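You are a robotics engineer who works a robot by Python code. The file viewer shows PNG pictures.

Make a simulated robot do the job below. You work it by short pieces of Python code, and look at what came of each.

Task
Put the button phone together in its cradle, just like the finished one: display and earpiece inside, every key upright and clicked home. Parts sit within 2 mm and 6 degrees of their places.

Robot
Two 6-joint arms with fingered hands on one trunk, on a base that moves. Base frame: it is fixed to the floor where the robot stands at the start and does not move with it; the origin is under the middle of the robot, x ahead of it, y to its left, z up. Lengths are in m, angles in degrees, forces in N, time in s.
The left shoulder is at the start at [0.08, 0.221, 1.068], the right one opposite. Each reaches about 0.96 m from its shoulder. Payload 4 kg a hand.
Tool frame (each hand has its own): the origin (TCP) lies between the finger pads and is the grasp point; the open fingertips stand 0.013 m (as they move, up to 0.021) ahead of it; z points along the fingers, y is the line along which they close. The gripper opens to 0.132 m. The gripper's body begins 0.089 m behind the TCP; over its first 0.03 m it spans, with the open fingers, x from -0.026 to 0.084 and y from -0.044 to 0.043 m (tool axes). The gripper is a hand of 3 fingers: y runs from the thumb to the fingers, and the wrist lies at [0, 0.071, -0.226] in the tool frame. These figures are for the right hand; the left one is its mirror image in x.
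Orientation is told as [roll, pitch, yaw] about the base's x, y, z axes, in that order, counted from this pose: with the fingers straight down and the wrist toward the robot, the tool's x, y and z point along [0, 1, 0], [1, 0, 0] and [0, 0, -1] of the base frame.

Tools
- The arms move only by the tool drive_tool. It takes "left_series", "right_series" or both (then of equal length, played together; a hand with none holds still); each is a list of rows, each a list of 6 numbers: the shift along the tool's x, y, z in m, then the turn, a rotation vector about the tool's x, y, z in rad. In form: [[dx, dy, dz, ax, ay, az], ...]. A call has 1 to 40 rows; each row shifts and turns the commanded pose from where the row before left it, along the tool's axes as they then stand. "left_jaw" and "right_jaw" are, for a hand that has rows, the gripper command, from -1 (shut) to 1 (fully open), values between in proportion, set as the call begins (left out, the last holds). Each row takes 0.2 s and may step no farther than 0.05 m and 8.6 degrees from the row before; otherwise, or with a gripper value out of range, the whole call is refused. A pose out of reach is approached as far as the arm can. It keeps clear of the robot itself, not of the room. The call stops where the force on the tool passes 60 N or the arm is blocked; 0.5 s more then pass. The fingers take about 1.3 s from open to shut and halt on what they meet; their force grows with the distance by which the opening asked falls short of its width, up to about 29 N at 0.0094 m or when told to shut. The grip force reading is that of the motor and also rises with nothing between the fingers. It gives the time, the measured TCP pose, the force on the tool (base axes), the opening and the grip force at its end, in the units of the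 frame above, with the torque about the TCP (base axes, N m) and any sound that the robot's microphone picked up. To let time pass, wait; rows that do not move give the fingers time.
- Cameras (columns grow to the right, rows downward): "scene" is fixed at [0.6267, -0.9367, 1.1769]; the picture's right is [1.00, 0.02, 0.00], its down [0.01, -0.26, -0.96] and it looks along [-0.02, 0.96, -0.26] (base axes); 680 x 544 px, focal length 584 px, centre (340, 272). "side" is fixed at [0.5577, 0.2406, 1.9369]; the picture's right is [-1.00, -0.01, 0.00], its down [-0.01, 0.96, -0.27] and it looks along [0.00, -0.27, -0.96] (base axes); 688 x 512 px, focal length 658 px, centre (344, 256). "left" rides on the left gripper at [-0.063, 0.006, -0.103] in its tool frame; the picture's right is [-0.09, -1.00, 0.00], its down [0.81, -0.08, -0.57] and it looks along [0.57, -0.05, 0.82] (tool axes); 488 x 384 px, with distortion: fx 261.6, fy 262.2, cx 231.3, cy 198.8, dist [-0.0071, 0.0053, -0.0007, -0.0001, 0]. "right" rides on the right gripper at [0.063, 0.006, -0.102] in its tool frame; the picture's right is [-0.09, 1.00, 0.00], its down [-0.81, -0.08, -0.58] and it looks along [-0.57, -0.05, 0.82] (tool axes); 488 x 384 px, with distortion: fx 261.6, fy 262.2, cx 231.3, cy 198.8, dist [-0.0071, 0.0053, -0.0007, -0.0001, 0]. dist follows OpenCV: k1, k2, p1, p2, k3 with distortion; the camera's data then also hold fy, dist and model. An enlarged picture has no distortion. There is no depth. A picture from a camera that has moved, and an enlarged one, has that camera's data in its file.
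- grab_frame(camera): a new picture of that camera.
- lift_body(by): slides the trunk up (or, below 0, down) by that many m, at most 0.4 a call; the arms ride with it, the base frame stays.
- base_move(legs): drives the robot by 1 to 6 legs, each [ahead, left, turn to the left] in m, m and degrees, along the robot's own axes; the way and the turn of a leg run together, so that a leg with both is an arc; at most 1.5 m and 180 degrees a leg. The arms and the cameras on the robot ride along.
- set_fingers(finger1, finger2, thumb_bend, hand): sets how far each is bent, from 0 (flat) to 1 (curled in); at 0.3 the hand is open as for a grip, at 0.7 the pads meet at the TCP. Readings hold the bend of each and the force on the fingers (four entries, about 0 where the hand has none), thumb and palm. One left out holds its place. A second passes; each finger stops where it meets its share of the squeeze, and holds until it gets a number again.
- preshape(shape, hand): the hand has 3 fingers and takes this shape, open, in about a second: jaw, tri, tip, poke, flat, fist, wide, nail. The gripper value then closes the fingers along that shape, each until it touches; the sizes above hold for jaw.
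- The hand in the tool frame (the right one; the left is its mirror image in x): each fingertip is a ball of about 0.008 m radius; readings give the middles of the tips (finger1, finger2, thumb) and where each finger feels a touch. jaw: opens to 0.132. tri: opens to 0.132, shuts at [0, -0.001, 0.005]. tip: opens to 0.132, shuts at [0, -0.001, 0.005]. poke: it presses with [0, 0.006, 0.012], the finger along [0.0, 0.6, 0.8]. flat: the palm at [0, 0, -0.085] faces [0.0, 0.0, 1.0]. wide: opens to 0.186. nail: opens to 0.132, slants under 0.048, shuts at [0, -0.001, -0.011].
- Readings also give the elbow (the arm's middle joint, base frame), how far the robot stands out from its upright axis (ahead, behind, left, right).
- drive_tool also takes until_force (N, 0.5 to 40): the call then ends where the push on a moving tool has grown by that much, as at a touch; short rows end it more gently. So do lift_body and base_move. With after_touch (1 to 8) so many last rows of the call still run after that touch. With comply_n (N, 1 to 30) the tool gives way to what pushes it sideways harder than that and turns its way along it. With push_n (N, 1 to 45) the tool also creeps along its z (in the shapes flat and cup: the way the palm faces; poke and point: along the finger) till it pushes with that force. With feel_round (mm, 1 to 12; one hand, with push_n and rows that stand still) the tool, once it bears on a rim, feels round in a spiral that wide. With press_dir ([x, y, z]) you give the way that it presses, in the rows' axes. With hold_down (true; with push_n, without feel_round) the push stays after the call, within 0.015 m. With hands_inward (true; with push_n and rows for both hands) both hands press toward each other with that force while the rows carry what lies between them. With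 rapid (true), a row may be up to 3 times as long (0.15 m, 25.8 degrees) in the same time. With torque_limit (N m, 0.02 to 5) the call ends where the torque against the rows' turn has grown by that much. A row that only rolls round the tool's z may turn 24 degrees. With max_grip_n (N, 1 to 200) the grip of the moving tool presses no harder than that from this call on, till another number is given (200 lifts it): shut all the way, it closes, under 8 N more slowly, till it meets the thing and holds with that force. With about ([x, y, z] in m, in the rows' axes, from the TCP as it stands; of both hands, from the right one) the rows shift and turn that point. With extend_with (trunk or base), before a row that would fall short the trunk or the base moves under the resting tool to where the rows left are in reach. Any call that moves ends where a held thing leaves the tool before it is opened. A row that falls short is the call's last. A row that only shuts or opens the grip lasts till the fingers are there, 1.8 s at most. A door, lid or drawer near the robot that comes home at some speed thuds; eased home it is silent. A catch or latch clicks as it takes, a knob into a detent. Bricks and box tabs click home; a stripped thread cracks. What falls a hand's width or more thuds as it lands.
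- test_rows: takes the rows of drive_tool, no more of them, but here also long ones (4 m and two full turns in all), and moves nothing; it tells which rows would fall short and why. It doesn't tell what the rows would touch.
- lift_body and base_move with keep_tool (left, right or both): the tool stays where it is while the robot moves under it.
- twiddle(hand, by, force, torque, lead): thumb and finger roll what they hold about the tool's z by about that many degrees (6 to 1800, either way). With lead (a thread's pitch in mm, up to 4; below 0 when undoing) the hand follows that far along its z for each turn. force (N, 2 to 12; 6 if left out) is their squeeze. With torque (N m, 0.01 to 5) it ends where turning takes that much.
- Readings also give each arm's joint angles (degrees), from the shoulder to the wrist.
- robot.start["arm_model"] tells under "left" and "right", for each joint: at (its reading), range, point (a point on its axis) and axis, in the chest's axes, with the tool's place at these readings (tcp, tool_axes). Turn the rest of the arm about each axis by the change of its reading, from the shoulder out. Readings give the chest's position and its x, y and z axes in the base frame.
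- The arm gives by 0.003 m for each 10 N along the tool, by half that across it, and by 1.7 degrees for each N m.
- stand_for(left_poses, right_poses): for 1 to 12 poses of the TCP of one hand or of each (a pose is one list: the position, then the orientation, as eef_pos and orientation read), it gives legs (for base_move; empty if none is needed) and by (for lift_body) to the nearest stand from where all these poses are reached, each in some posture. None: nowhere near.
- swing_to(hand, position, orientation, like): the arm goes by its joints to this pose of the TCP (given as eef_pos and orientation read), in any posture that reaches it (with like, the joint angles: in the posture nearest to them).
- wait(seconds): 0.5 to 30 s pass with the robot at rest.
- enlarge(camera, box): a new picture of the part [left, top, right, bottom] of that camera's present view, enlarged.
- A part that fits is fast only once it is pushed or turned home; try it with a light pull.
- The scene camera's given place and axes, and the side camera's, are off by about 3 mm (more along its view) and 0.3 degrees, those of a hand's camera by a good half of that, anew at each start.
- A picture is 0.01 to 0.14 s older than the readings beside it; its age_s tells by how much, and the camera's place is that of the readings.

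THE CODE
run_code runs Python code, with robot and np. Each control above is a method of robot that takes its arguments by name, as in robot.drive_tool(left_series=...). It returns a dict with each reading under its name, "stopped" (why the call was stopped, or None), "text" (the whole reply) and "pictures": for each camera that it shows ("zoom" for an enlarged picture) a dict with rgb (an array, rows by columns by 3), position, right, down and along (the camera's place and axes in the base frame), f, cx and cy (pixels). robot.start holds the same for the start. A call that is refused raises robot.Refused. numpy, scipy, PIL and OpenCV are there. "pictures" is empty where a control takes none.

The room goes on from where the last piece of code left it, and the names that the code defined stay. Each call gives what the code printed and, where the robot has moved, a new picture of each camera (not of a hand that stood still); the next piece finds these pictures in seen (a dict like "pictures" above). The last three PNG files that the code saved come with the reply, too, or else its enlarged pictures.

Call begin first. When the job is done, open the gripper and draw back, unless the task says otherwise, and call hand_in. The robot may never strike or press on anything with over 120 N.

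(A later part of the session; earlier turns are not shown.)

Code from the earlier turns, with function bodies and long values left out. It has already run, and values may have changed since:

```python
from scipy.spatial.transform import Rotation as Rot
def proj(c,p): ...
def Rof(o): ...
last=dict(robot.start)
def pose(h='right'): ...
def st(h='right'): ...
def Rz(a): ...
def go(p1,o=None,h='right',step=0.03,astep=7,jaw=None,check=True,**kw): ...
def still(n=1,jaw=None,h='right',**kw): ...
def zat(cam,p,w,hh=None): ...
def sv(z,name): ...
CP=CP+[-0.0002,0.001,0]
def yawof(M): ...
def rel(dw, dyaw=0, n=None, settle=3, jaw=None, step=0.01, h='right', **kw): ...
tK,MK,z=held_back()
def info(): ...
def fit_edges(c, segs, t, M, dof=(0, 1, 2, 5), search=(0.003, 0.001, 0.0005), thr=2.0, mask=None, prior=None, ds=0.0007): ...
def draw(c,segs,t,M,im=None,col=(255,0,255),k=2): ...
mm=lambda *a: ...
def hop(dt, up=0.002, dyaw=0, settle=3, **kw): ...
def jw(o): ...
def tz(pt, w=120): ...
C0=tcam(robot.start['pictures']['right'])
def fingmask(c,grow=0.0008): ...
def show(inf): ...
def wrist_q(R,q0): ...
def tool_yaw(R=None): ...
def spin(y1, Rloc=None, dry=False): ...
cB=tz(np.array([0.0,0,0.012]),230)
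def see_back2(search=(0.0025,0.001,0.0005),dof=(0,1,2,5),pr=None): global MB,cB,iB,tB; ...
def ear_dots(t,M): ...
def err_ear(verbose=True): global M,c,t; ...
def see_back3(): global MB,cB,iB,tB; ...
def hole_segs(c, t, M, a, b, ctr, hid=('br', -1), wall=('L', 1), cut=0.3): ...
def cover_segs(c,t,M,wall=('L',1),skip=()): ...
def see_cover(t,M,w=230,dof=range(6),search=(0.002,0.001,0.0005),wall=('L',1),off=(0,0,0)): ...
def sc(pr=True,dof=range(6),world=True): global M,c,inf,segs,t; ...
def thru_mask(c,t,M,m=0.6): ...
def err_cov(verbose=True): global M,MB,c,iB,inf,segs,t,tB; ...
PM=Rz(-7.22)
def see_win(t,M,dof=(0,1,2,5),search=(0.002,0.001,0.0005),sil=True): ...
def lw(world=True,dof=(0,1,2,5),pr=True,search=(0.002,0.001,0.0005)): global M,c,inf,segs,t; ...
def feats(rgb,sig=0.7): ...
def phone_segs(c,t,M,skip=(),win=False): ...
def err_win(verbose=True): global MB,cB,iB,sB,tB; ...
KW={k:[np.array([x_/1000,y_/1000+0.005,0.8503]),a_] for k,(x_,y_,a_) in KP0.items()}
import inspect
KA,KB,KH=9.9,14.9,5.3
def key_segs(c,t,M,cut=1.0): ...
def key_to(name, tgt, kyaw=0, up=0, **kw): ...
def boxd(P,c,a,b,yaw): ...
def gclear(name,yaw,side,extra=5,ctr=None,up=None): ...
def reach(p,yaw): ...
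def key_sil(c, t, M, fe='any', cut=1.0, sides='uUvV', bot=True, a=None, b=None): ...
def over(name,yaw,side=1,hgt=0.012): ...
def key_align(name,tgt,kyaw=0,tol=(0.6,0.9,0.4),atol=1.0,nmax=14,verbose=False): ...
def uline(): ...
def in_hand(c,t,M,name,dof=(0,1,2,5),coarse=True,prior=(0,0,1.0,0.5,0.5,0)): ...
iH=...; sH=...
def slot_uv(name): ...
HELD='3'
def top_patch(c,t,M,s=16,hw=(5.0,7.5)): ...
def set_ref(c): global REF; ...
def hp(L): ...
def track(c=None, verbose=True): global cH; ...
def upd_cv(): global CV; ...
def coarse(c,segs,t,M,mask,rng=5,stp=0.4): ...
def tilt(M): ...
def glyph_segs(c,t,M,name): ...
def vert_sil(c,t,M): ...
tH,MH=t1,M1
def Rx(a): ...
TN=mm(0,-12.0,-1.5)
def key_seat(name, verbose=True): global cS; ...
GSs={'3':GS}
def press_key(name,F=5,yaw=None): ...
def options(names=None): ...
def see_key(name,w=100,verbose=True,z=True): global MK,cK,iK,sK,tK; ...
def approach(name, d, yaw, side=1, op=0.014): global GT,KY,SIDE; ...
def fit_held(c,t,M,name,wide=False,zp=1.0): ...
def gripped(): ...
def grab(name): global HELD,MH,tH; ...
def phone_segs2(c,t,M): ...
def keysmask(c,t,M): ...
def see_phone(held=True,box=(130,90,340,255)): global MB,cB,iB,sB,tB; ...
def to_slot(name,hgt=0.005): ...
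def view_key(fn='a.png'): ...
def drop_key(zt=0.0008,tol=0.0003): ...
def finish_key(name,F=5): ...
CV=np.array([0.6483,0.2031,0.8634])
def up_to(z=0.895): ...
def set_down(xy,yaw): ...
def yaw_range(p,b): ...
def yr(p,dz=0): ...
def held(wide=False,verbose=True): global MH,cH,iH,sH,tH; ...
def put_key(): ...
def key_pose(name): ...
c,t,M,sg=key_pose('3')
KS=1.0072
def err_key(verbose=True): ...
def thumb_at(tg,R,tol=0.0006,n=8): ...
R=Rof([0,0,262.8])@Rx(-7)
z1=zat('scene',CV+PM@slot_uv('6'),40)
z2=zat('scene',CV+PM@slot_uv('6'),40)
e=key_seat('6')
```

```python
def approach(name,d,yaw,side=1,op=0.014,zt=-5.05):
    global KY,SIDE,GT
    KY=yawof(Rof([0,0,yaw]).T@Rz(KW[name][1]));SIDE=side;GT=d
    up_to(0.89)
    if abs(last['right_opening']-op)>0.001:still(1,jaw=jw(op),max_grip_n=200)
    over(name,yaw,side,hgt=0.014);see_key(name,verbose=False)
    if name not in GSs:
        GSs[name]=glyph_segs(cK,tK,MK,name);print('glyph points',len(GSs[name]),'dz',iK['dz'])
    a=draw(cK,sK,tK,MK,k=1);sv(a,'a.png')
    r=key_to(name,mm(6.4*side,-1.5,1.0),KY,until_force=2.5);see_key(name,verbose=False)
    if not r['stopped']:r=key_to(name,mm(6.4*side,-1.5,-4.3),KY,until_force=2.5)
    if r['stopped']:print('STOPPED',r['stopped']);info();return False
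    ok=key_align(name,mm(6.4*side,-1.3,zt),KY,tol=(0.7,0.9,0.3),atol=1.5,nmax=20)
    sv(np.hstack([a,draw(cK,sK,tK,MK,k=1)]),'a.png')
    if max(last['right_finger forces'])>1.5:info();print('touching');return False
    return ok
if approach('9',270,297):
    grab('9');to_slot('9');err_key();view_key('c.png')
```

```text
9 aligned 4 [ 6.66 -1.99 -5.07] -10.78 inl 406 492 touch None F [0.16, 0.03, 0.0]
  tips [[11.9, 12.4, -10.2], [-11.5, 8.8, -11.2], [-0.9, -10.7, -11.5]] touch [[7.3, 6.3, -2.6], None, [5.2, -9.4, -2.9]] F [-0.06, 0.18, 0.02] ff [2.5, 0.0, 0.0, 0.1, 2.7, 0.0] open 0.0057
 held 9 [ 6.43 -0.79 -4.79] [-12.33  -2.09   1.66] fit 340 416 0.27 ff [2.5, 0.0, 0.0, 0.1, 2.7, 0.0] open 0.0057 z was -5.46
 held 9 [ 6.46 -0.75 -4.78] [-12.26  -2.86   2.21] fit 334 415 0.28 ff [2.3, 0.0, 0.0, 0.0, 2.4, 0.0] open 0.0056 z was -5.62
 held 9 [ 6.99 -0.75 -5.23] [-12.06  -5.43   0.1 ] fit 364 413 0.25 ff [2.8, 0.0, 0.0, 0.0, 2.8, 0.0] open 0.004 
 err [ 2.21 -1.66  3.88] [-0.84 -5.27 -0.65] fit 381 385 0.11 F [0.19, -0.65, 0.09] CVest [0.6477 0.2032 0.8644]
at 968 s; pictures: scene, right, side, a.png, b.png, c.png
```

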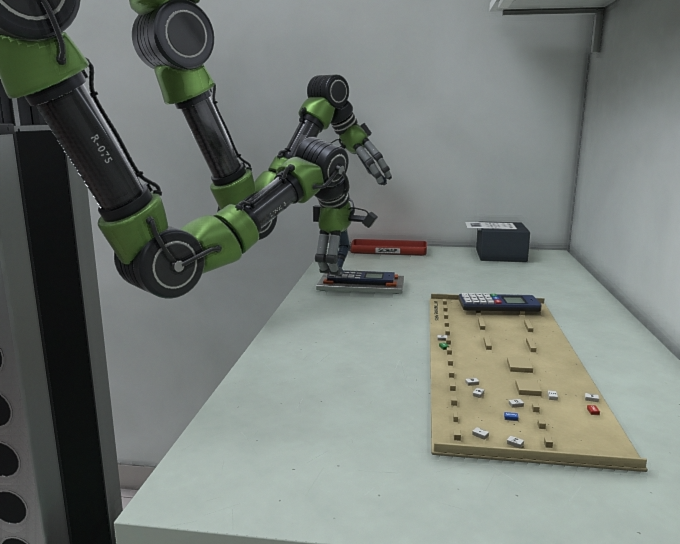

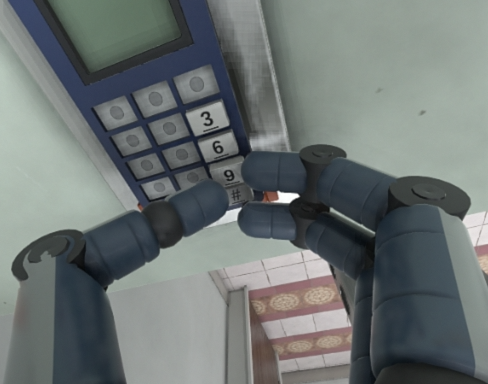

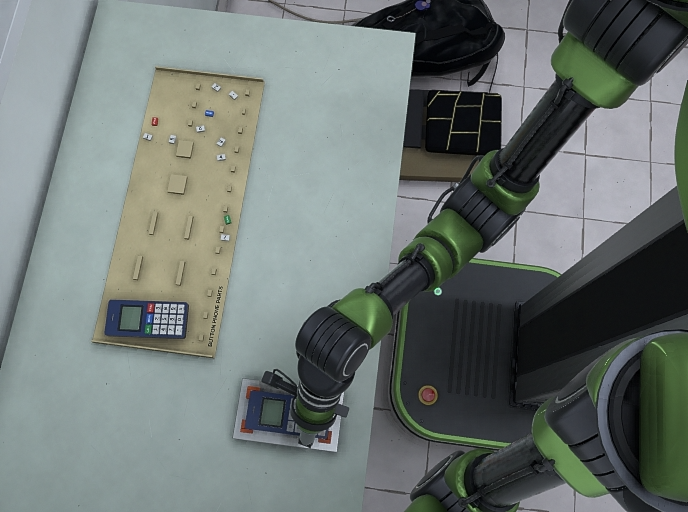

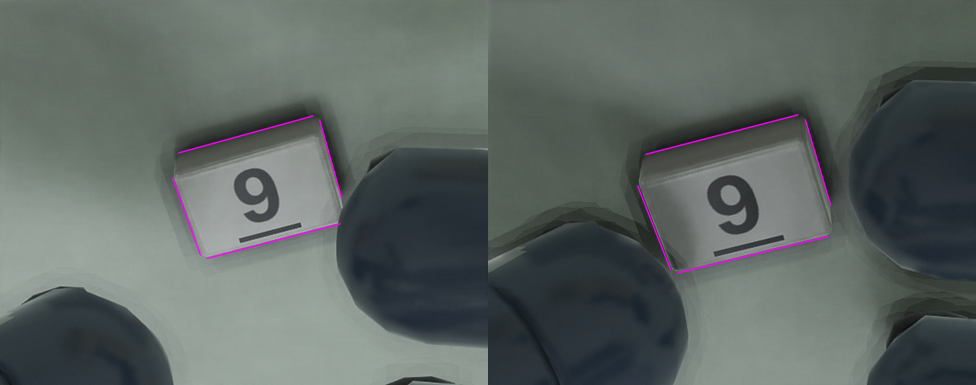

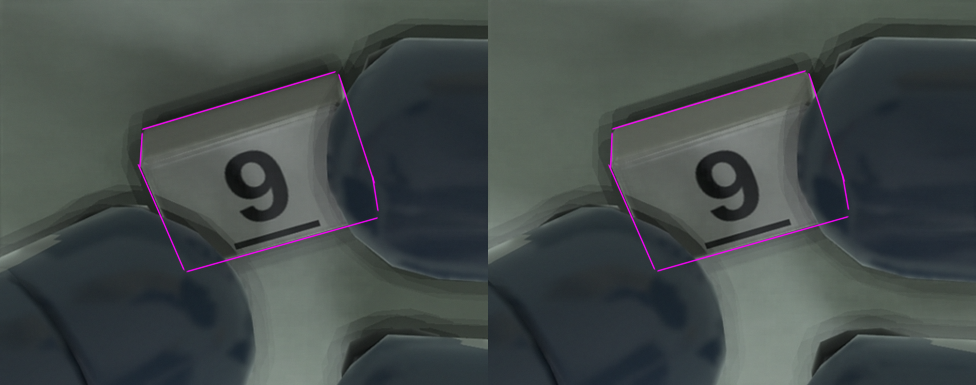

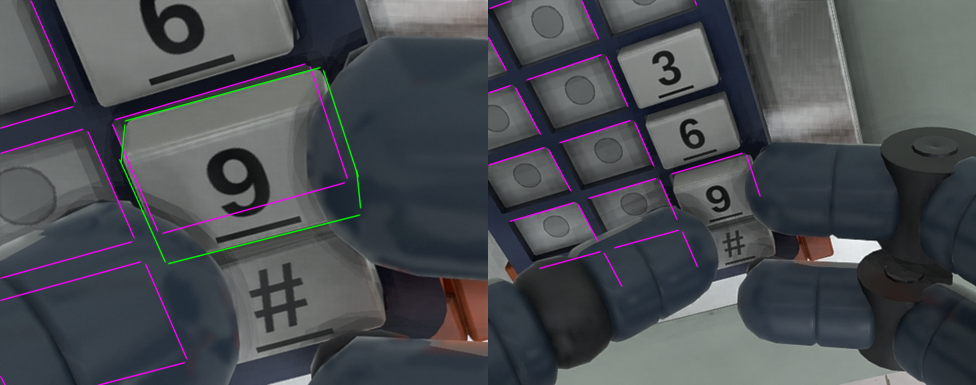

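```python
exec(inspect.getsource(fit_held).replace("prior=(0.01,0.01,3,0.1,0.1,0.01)","prior=(0.01,0.01,max(3,zp),0.1,0.1,0.01)"))
def retemplate(name):
    global tK,MK
    t,M,i_=fit_edges(cK,key_sil(cK,tK,MK,'any',cut=0.5),tK,MK,dof=(0,1,2,5),search=(0.0004,0.0003),mask=fingmask(cK,0.0005),thr=2.5,ds=0.0002,prior=(0.01,0.01,1,0,0,0.01))
    print('retemplate',((t-tK)*1000).round(2),round(yawof(M)-yawof(MK),2),i_['inl'],i_['n'],i_['med'])
    if i_['inl']>0.85*i_['n'] and i_['n']>110:tK,MK=t,M;GSs[name]=glyph_segs(cK,t,M,name)
retemplate('9');err_key();put_key()
```

```text
retemplate [-0.24 -0.01  0.59] 0.1 106 106 0.03
 held 9 [ 6.97 -0.76 -5.18] [-12.08  -5.46   0.08] fit 364 413 0.24 ff [2.8, 0.0, 0.0, 0.0, 2.8, 0.0] open 0.004 
 err [ 2.19 -1.66  3.83] [-0.87 -5.29 -0.63] fit 382 385 0.11 F [0.19, -0.65, 0.09] CVest [0.6477 0.2032 0.8644]
aligned after 11 [[0.61, 0.09, 1.33, -0.26], [0.62, -0.41, 0.36, -0.45], [-0.12, -0.0, 1.06, 0.21]]
 held 9 [ 6.9  -0.96 -5.3 ] [-11.86  -5.18  -1.42] fit 367 398 0.24 ff [3.1, 0.0, 0.0, 0.0, 3.1, 0.0] open 0.0046 z was -5.40
 err [-0.12 -0.    1.06] [-2.48 -4.98  0.21] fit 405 409 0.09 F [0.41, -0.08, 0.21] CVest [0.6475 0.2021 0.8637]
9 seat (u,v if top is 2.9 high) [-0.32  0.26] yaw -0.27 374 387
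CV [0.6474 0.2014 0.864 ]
  thumb [ 0.5 -1.2  5.9] 267 277
  thumb [ 0.4 -0.4  4.2] 264 277
STOPPED stopped in row 11 (right hand): the force on the tool changed by as much as was asked; the commanded pose now lies on the row's line, as far along as the tool got
   ['heard: snap', "stopped in row 11 (right hand): the force on the tool changed by as much as was asked; the commanded pose now lies on the row's line, as far along as the tool got"]
  tips [[12.0, 13.6, -10.8], [-11.5, 13.6, -10.8], [0.2, -14.8, -12.9]] touch [None, None, [0.0, -12.5, -1.8]] F None ff [0.0, 0.0, 0.0, 0.0, 2.8, 0.0] open 0.012
  thumb [ 0.1  0.8 -0.6]
9 seat (u,v if top is 2.9 high) [-0.11  0.05] yaw -0.12 357 394
9 snap True
at 995 s; pictures: scene, right, side, a.png, b.png, c.png
```

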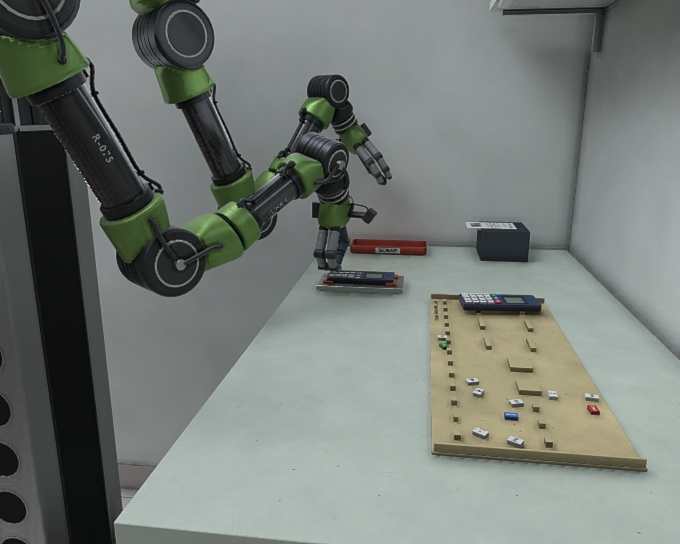

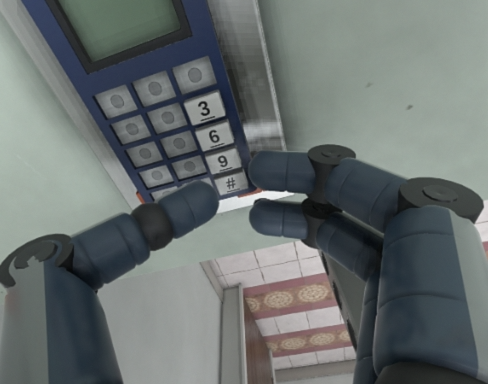

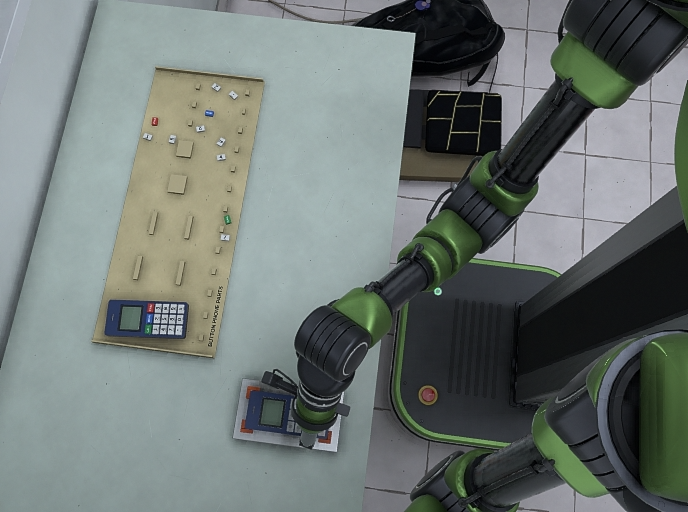

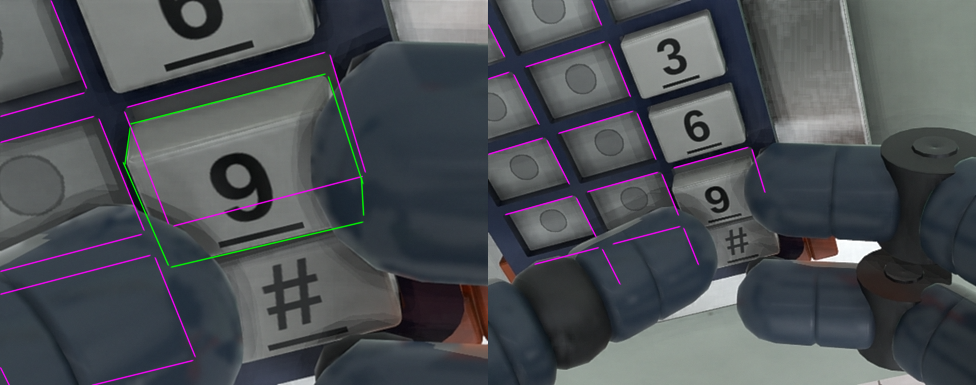

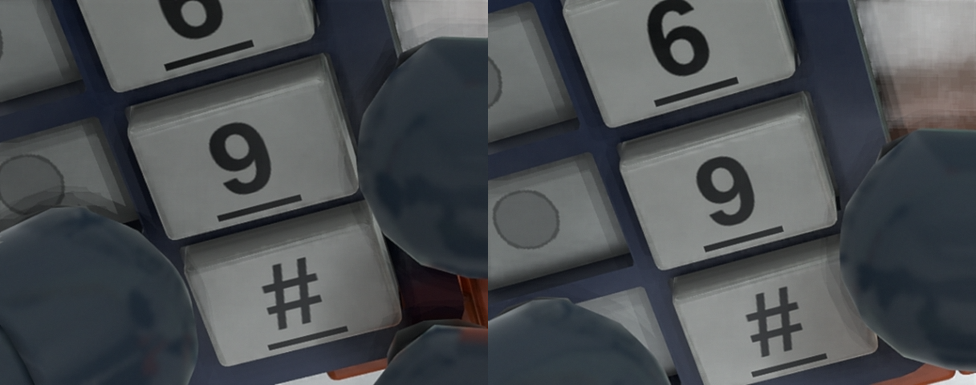

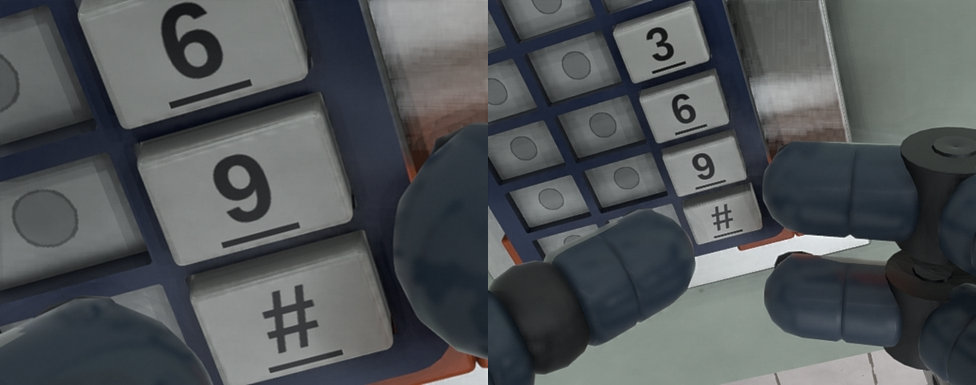

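```python
def shift_tpl(name,du,dv=0):
    o=mm(du,dv,0);GSs[name]=[(a+o,b+o,n,fe,sg) for a,b,n,fe,sg in GSs[name]]
shift_tpl('9',-0.13,0.03);CV=np.array([0.6479,0.2028,0.8635])
if approach('0',90,185):
    grab('0');up_to();spin(130);held();set_down((0.727,0.085),119)
```

```text
glyph points 152 dz -0.19
0 aligned 1 [ 5.92 -1.65 -4.78] 174.97 inl 495 495 touch None F [0.0, 0.08, -0.41]
  tips [[12.0, 11.3, -10.9], [-11.9, 8.9, -12.3], [-0.8, -11.3, -12.2]] touch [[6.9, 5.6, -3.2], None, [4.3, -8.8, -3.4]] F [0.08, -0.12, 0.14] ff [2.7, 0.0, 0.0, 0.0, 3.1, 0.0] open 0.0048
 held 0 [ 6.07 -0.64 -4.84] [171.86  -1.42  -0.09] fit 406 406 0.06 ff [2.7, 0.0, 0.0, 0.0, 3.1, 0.0] open 0.0048 
 held 0 [ 6.13 -0.65 -4.99] [171.81  -2.95  -0.28] fit 406 406 0.08 ff [2.7, 0.0, 0.1, 0.0, 2.8, 0.0] open 0.0048 
j range [ -40. -111. -100.] [ 40. -76. 121.] z 0.891 0.899
 held 0 [ 6.03 -0.72 -4.5 ] [172.57  -3.95  -0.67] fit 407 409 0.1 ff [2.7, 0.0, 0.0, 0.0, 2.6, 0.0] open 0.0046 
 held 0 [ 6.13 -0.7  -4.76] [172.49  -3.7   -1.04] fit 408 408 0.08 ff [2.6, 0.0, 0.1, 0.0, 2.6, 0.1] open 0.0046 
STOPPED stopped in row 8 (right hand): the force on the tool changed by as much as was asked; the commanded pose now lies on the row's line, as far along as the tool got
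  key top z 0.846
 held 0 [ 6.   -0.73 -4.58] [172.72  -0.56  -0.51] fit 407 407 0.06 ff [2.7, 0.1, 0.0, 0.1, 2.8, 0.0] open 0.005 
0 tool [ 6.3  -0.99  8.43] yaw 172.74 {'n': 489, 'N': 489, 'med': 0.05, 'inl': 489, 'per': {0: (-0.01, 61), 1: (0.0, 59), 2: (-0.01, 36), 3: (0.0, 29)}, 'dz': 0.2}
0 [array([0.7261, 0.0825, 0.8457]), 36.06023455586278]
at 1035 s; pictures: scene, right, side, a.png, b.png, c.png
```

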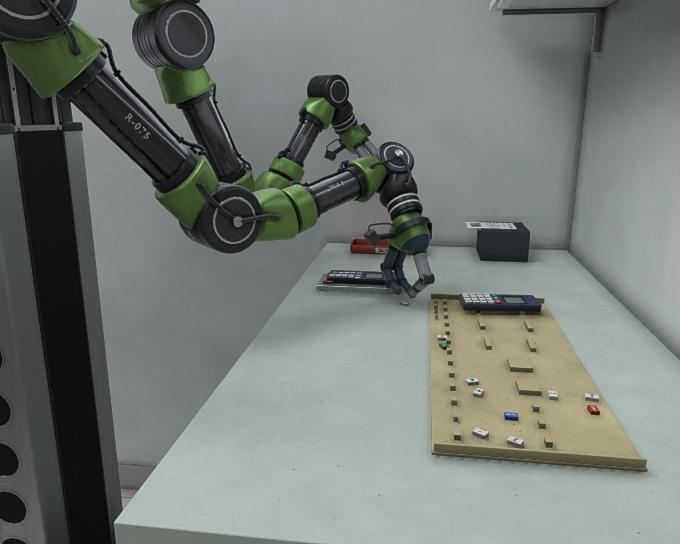

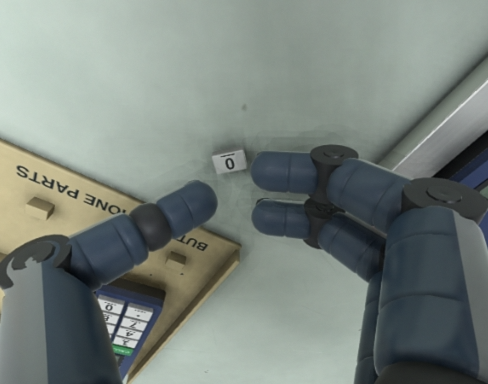

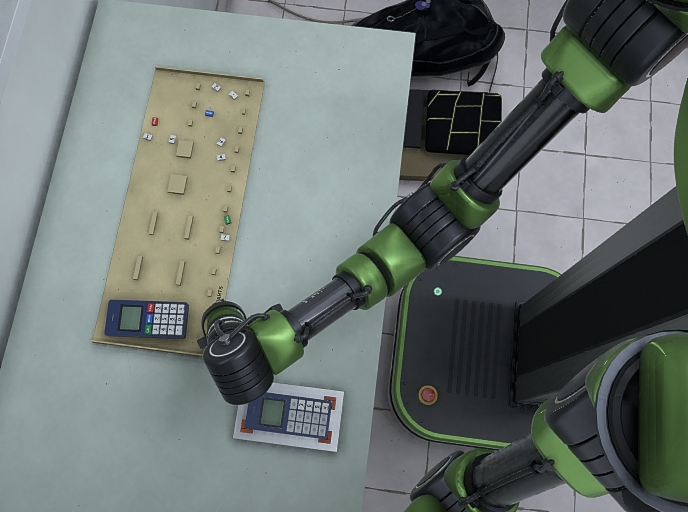

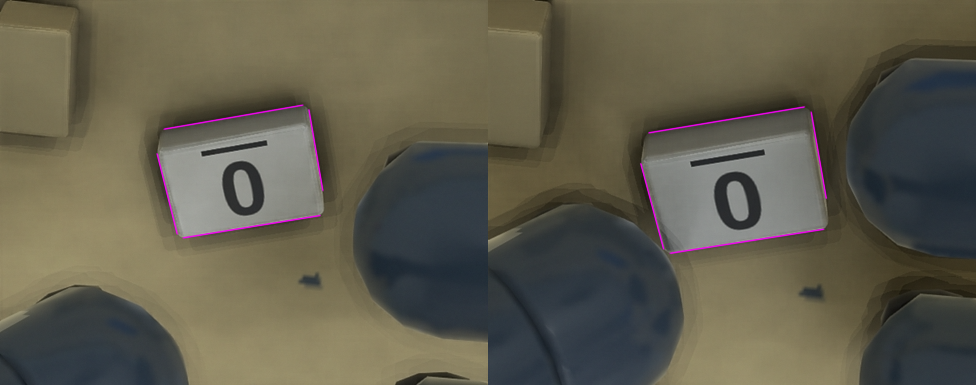

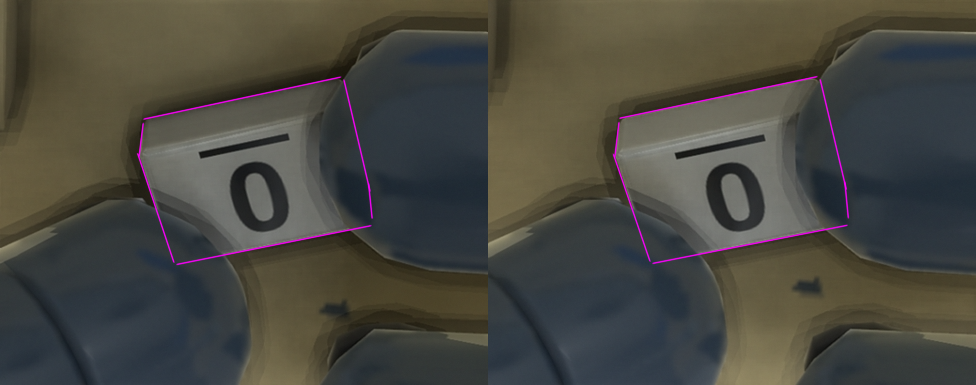

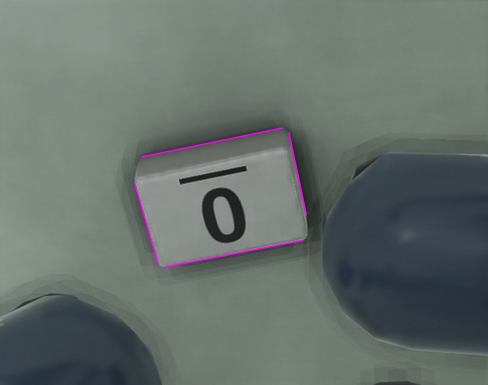

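```python
shift_tpl('0',-0.13)
if approach('END',270,98,side=-1): grab('END')
```

```text
Traceback (most recent call last):
  File "code139", line 2, in <module>
    if approach('END',270,98,side=-1): grab('END')
       ~~~~~~~~^^^^^^^^^^^^^^^^^^^^^^
  File "code136", line 6, in approach
    over(name,yaw,side,hgt=0.014);see_key(name,verbose=False)
                                  ~~~~~~~^^^^^^^^^^^^^^^^^^^^
  File "code120", line 17, in see_key
    assert iK['inl']>0.8*iK['n'] and iK['n']>80 and abs(iK['dz'])<2.2,('bad key fit',show(iK))
           ^^^^^^^^^^^^^^^^^^^^^^^^^^^^^^^^^^^^^^^^^^^^^^^^^^^^^^^^^^
AssertionError: ('bad key fit', {'n': 192, 'N': 192, 'med': 0.09, 'inl': 192, 'per': {0: (-0.01, 61), 1: (-0.01, 61), 2: (0.01, 36), 3: (0.01, 34)}, 'dz': -3.07})
at 1041 s; pictures: scene, right, side, 1730_zoom.png
```

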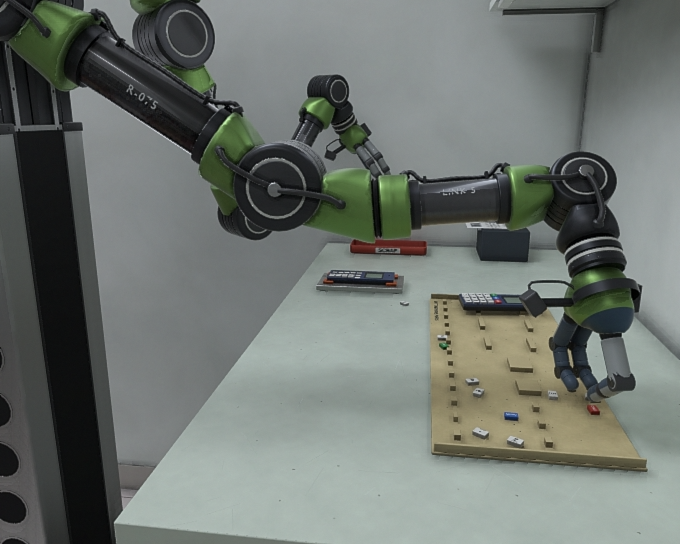

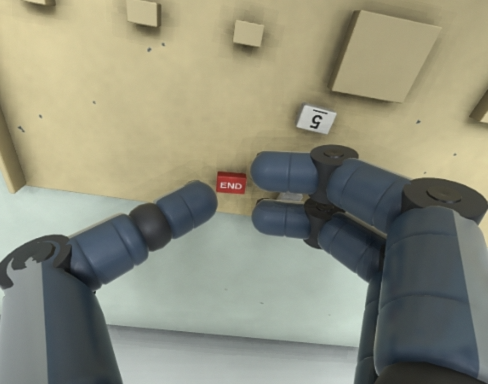

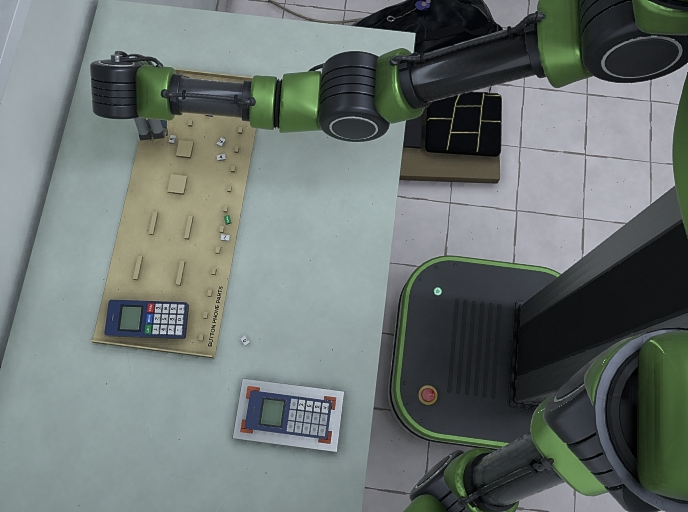

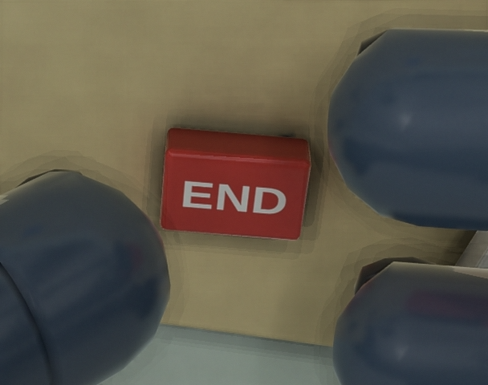

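```python
p,R=pose();cE,tE,ME=cK,tK.copy(),MK.copy();st()
for fe,sg in (('any',1),('rg',1),('I',-1),('L',-1)):
    s_=[(a,b,n,fe,sg) for a,b,n,_,_ in key_sil(cE,tE,ME,cut=0.5)]
    t,M,i_=fit_edges(cE,s_,tE,ME,dof=(0,1,2,5),search=(0.0004,0.0003),mask=fingmask(cE,0.0005),thr=1,ds=0.0002);print(fe,(t*1000).round(2),(p+R@t).round(4),show(i_))
sv(draw(cE,key_sil(cE,tE,ME,cut=0.5),tE,ME),'a.png')
k5=[KW['5'][0].copy(),KW['5'][1]]
try: see_key('5',w=82)
except AssertionError as e: print(e)
for fe,sg in (('any',1),('br',1),('I',1)):
    s_=[(a,b,n,fe,sg) for a,b,n,_,_ in key_sil(cK,tK,MK,cut=0.5)]
    t,M,i_=fit_edges(cK,s_,tK,MK,dof=(0,1,2,5),search=(0.0004,0.0003),mask=fingmask(cK,0.0005),thr=1,ds=0.0002);print(fe,(t*1000).round(2),(p+R@t).round(4),show(i_))
sv(draw(cK,sK,tK,MK),'b.png')
```

```text
t=1040.8 right pos [0.9, -0.3161, 0.8609] ori [-0.2, 0.4, 97.6] F [-0.3, -0.2, 0.5] open 0.0142 grip 0.1 q [-4.3, 48.8, 0.0, 46.4, -39.5, -86.8, -101.2] stopped None
any [-9.38 -1.82 13.72] [ 0.9096 -0.3167  0.8472] {'n': 192, 'N': 194, 'med': 0.09, 'inl': 192, 'per': {0: (-0.01, 61), 1: (-0.01, 61), 2: (0.0, 36), 3: (0.01, 34)}}
rg [-9.37 -1.82 13.7 ] [ 0.9096 -0.3168  0.8472] {'n': 192, 'N': 194, 'med': 0.09, 'inl': 192, 'per': {0: (-0.01, 61), 1: (-0.01, 61), 2: (0.0, 36), 3: (0.01, 34)}}
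I [-9.47 -1.83 13.89] [ 0.9097 -0.3168  0.8471] {'n': 188, 'N': 194, 'med': 0.21, 'inl': 183, 'per': {0: (0.02, 61), 1: (0.02, 60), 2: (-0.02, 36), 3: (-0.03, 31)}}
L [-9.53 -1.84 13.98] [ 0.9098 -0.3167  0.847 ] {'n': 189, 'N': 194, 'med': 0.18, 'inl': 184, 'per': {0: (0.02, 61), 1: (0.01, 60), 2: (-0.02, 36), 3: (-0.03, 32)}}
5 tool [21.37 38.12 11.58] yaw -160.9 {'n': 194, 'N': 194, 'med': 0.06, 'inl': 194, 'per': {0: (-0.0, 61), 1: (-0.0, 61), 2: (0.0, 36), 3: (0.0, 36)}, 'dz': -1.32}
any [21.37 38.12 11.58] [ 0.8738 -0.2812  0.849 ] {'n': 194, 'N': 194, 'med': 0.06, 'inl': 194, 'per': {0: (-0.0, 61), 1: (-0.0, 61), 2: (0.0, 36), 3: (0.0, 36)}}
br [21.52 38.   11.19] [ 0.8737 -0.2814  0.8494] {'n': 194, 'N': 194, 'med': 0.08, 'inl': 194, 'per': {0: (0.0, 61), 1: (0.0, 61), 2: (-0.0, 36), 3: (-0.0, 36)}}
I [21.29 38.19 11.84] [ 0.8739 -0.2811  0.8487] {'n': 194, 'N': 194, 'med': 0.1, 'inl': 194, 'per': {0: (-0.01, 61), 1: (-0.01, 61), 2: (0.01, 36), 3: (0.01, 36)}}
at 1041 s; pictures: a.png, b.png
```

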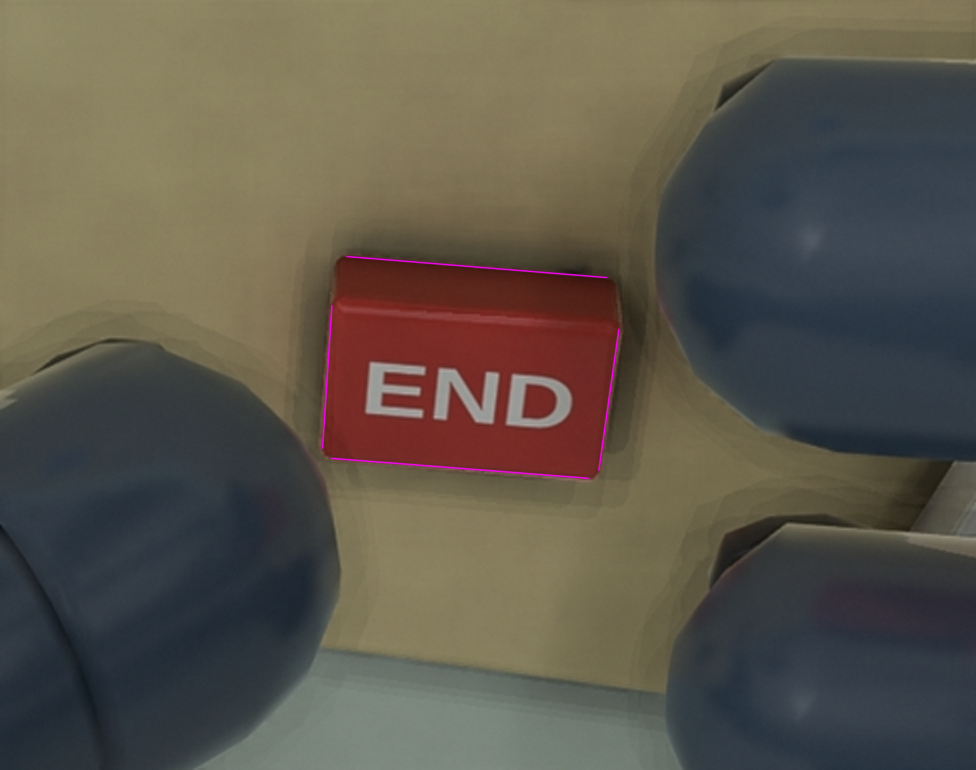

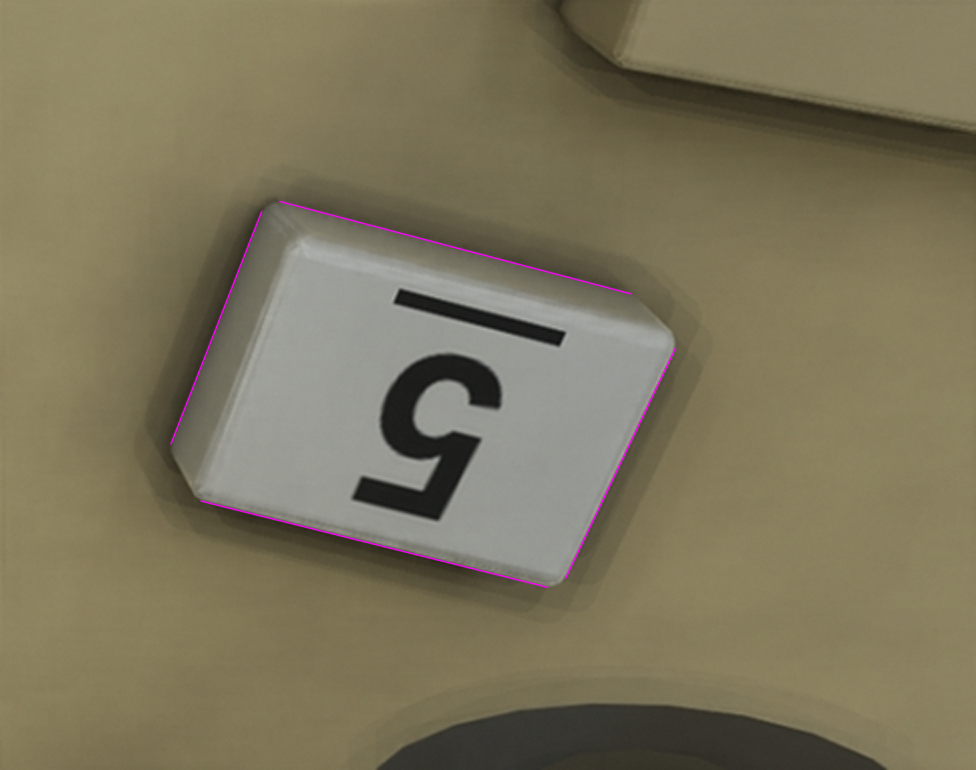

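```python
KD={'END':0.25,'MENU':0.25,'CALL':0.25}
def use(name):
    global KA,KB
    d=KD.get(name,0);KA,KB=9.9-d,14.9-d
def refz(name):
    global cK,tK,MK,iK,sK
    keep=(cK,tK,MK,iK,sK);ka=(KA,KB);use(name)
    try:see_key(name,w=82,verbose=False);print('ref',name,(tK*1000).round(2),iK['inl'],iK['n'],iK['dz'])
    except AssertionError as e:print('ref failed',e)
    cK,tK,MK,iK,sK=keep;globals().update(KA=ka[0],KB=ka[1])
use('END');see_key('END');refz('5')
ok=approach('END',270,98,side=-1);refz('5');info()
```

```text
END tool [-8.09 -1.7  11.62] yaw 10.42 {'n': 188, 'N': 188, 'med': 0.08, 'inl': 188, 'per': {0: (0.0, 60), 1: (0.0, 60), 2: (-0.01, 35), 3: (-0.01, 33)}, 'dz': -0.98}
ref 5 [21.37 38.11 11.57] 194 194 -1.31
glyph points 220 dz -0.07
END aligned 8 [-6.91 -1.44 -4.93] 10.58 inl 574 574 touch None F [-0.26, 0.11, -0.14]
ref 5 [22.54 38.41 -4.54] 176 182 -0.0
  tips [[12.2, 14.1, -11.0], [-11.8, 13.9, -11.5], [-0.1, -15.6, -11.8]] touch [] F [-0.26, 0.11, -0.14] ff [0.0, 0.1, 0.0, 0.0, 0.1, 0.0] open 0.0142
at 1058 s; pictures: scene, right, side, a.png
```

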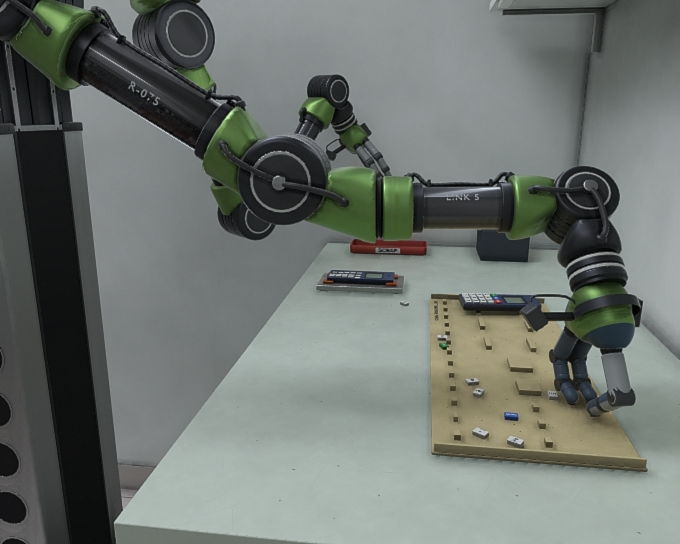

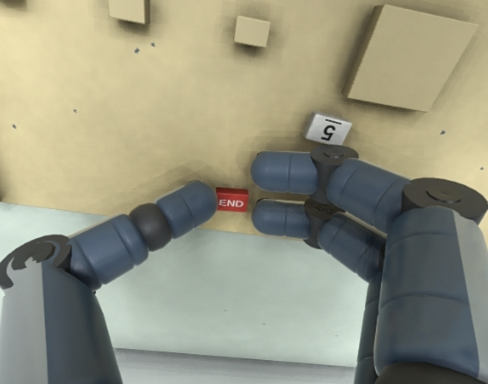

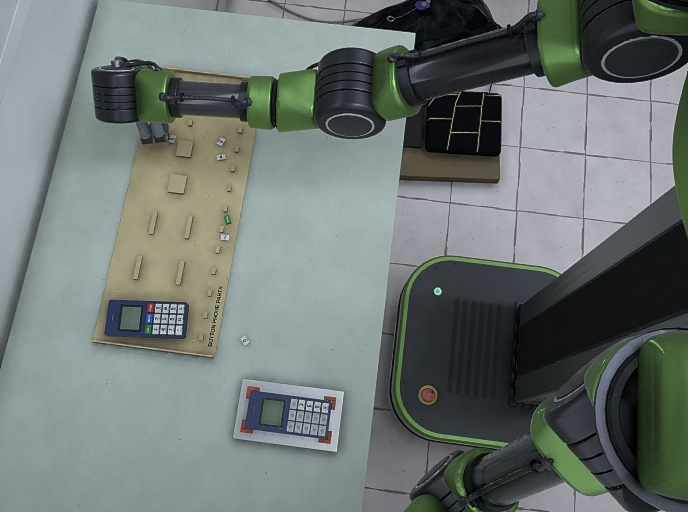

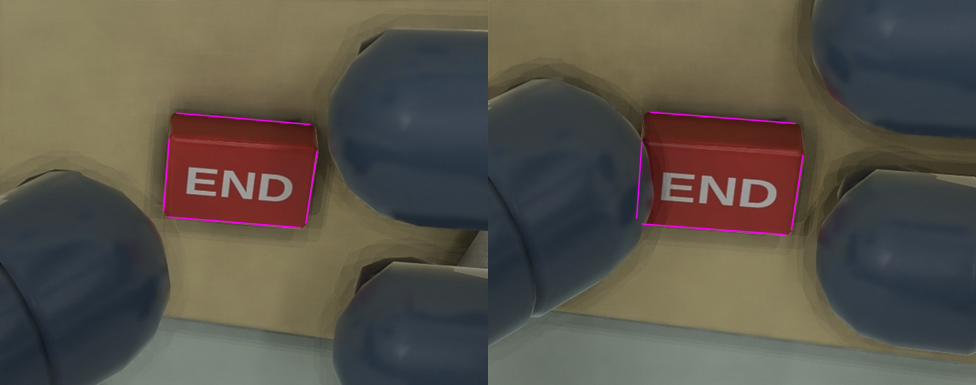

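```python
grab('END');up_to(0.90);spin(275);held();to_slot('END');err_key();view_key('c.png')
```

```text
tips [[12.1, 9.4, -12.4], [-11.7, 11.5, -10.3], [-0.4, -11.6, -12.0]] touch [None, [-7.6, 6.2, -3.2], [-5.7, -8.3, -2.5]] F [-0.12, -0.03, 0.54] ff [0.1, 2.4, 0.0, 0.1, 2.9, 0.0] open 0.0055
 held END [-6.64 -1.43 -4.81] [12.09  0.22  0.32] fit 291 303 0.09 ff [0.1, 2.4, 0.0, 0.1, 2.9, 0.0] open 0.0055 
 held END [-6.78 -1.35 -4.46] [11.72  1.7   1.17] fit 296 309 0.08 ff [0.1, 2.2, 0.0, 0.0, 2.4, 0.0] open 0.0054 
j range [ -39. -111.  -76.] [ 40. -78. 116.] z 0.891 0.899
 held END [-6.43 -1.44 -5.3 ] [11.18  5.31 -1.24] fit 301 301 0.28 ff [0.1, 2.5, 0.0, 0.0, 2.6, 0.1] open 0.0054 z was -5.31
 held END [-6.33 -1.46 -5.3 ] [10.39  4.85 -1.68] fit 281 298 0.25 ff [0.0, 2.6, 0.0, 0.1, 2.6, 0.1] open 0.0054 z was -5.59
 err [-1.73  0.96  3.16] [-2.62  4.85  0.61] fit 278 279 0.09 F [0.15, 0.17, 0.09] CVest [0.6488 0.2031 0.8631]
at 1079 s; pictures: scene, right, side, b.png, c.png
```

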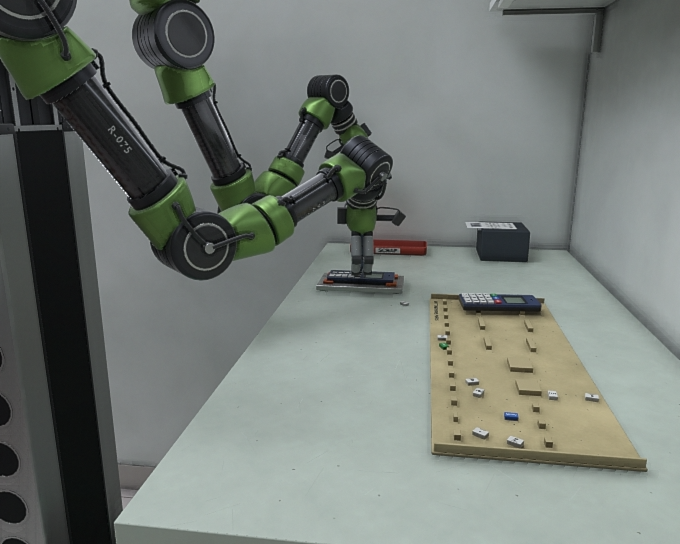

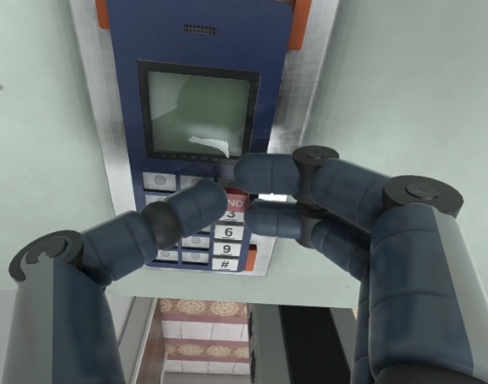

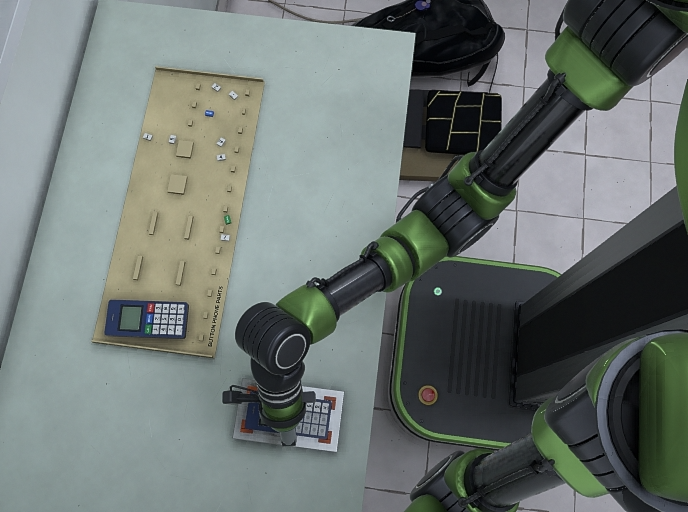

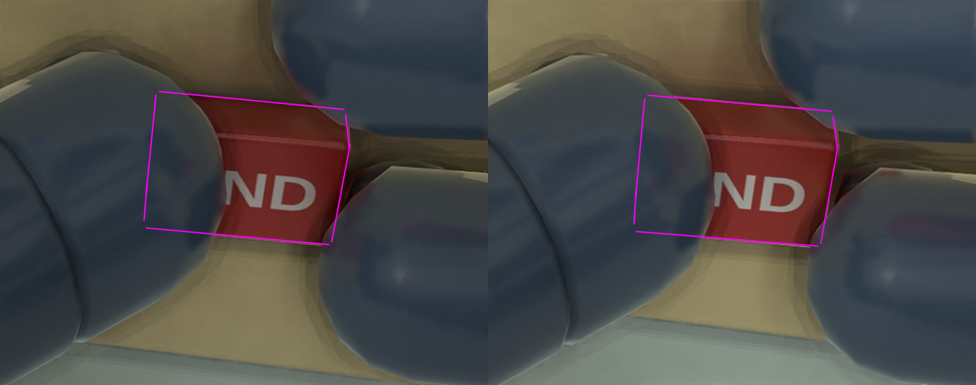

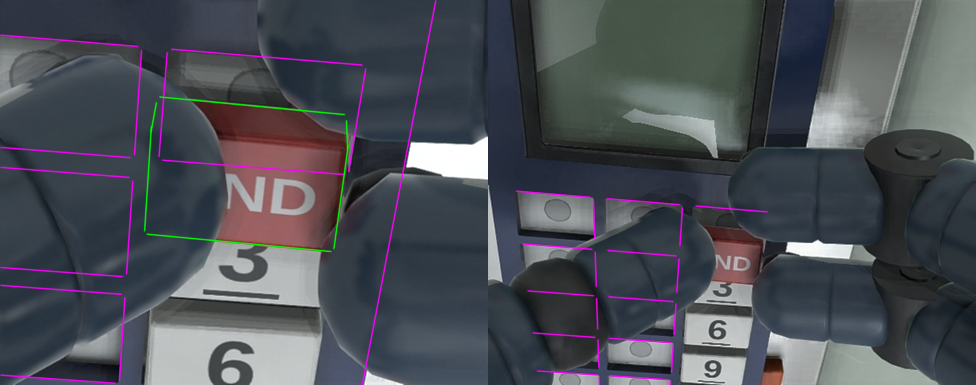

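```python
ZH0=-0.0048
def held(wide=False,verbose=True):
    global tH,MH,iH,sH,cH
    cH=tz(tH,82);tH,MH,iH,sH=fit_held(cH,tH,MH,HELD,wide)
    zc=np.clip(tH[2],ZH0-0.00015,ZH0+0.00035);fl=''
    if zc!=tH[2]:
        fl='z was %.2f'%(tH[2]*1000);t=CP+(tH-CP)*(zc-CP[2])/(tH[2]-CP[2]);tH,MH,iH,sH=fit_held(cH,t,MH,HELD,zp=60)
    if verbose:print(' held',HELD,(tH*1000).round(2),tilt(MH),'fit',iH['inl'],iH['n'],iH['med'],'ff',last['right_finger forces'],'open',last['right_opening'],fl)
_grab=grab
def grab(name):
    global ZH0
    ZH0=tK[2];_grab(name)
_sp=see_phone
def see_phone(held=True,box=None):
    p,R=pose();u,v=proj(C0,R.T@(CV+PM@mm(-31,0,0)-p));u=np.clip(u,160,260);v=np.clip(v-5,110,270)
    return _sp(held,(round(u-105),round(v-83),round(u+105),round(v+82)))
err_key();put_key()
```

```text
held END [-6.58 -1.47 -4.95] [10.38  5.03 -1.91] fit 277 299 0.2 ff [0.0, 2.6, 0.0, 0.1, 2.6, 0.1] open 0.0054 z was -5.57
 err [-1.96  0.92  2.77] [-2.88  4.99  0.66] fit 387 388 0.09 F [0.15, 0.17, 0.09] CVest [0.6488 0.203  0.8632]
aligned after 7 [[-0.3, 0.32, 0.35, -0.53], [-0.17, 0.41, -0.28, -0.3], [-0.01, -0.09, 0.84, 0.22]]
 held END [-6.43 -1.   -4.8 ] [10.06  4.93  3.66] fit 259 271 0.21 ff [0.1, 3.1, 0.0, 0.0, 3.1, 0.0] open 0.0048 
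 err [ 0.   -0.09  0.85] [2.51 5.58 0.2 ] fit 377 377 0.09 F [-0.16, 0.32, 0.16] CVest [0.648  0.2025 0.8642]
END seat (u,v if top is 2.9 high) [-0.1  -0.09] yaw 0.48 436 505
CV [0.6487 0.2032 0.8638]
  thumb [-1.4  0.1  6. ] 273 273
  thumb [ 0.5 -0.   4. ] 297 297
STOPPED stopped in row 12 (right hand): the force on the tool changed by as much as was asked; the commanded pose now lies on the row's line, as far along as the tool got
   ['heard: snap', "stopped in row 12 (right hand): the force on the tool changed by as much as was asked; the commanded pose now lies on the row's line, as far along as the tool got"]
  tips [[12.1, 13.4, -10.5], [-12.0, 14.3, -10.7], [0.3, -14.3, -12.1]] touch [None, None, [-1.0, -13.2, 0.4]] F None ff [0.0, 0.0, 0.1, 0.0, 3.4, 0.0] open 0.0112
  thumb [1.  2.2 0.2]
END seat (u,v if top is 2.9 high) [0.07 0.04] yaw 0.47 442 520
END snap True
at 1099 s; pictures: scene, right, side, a.png, b.png, c.png
```

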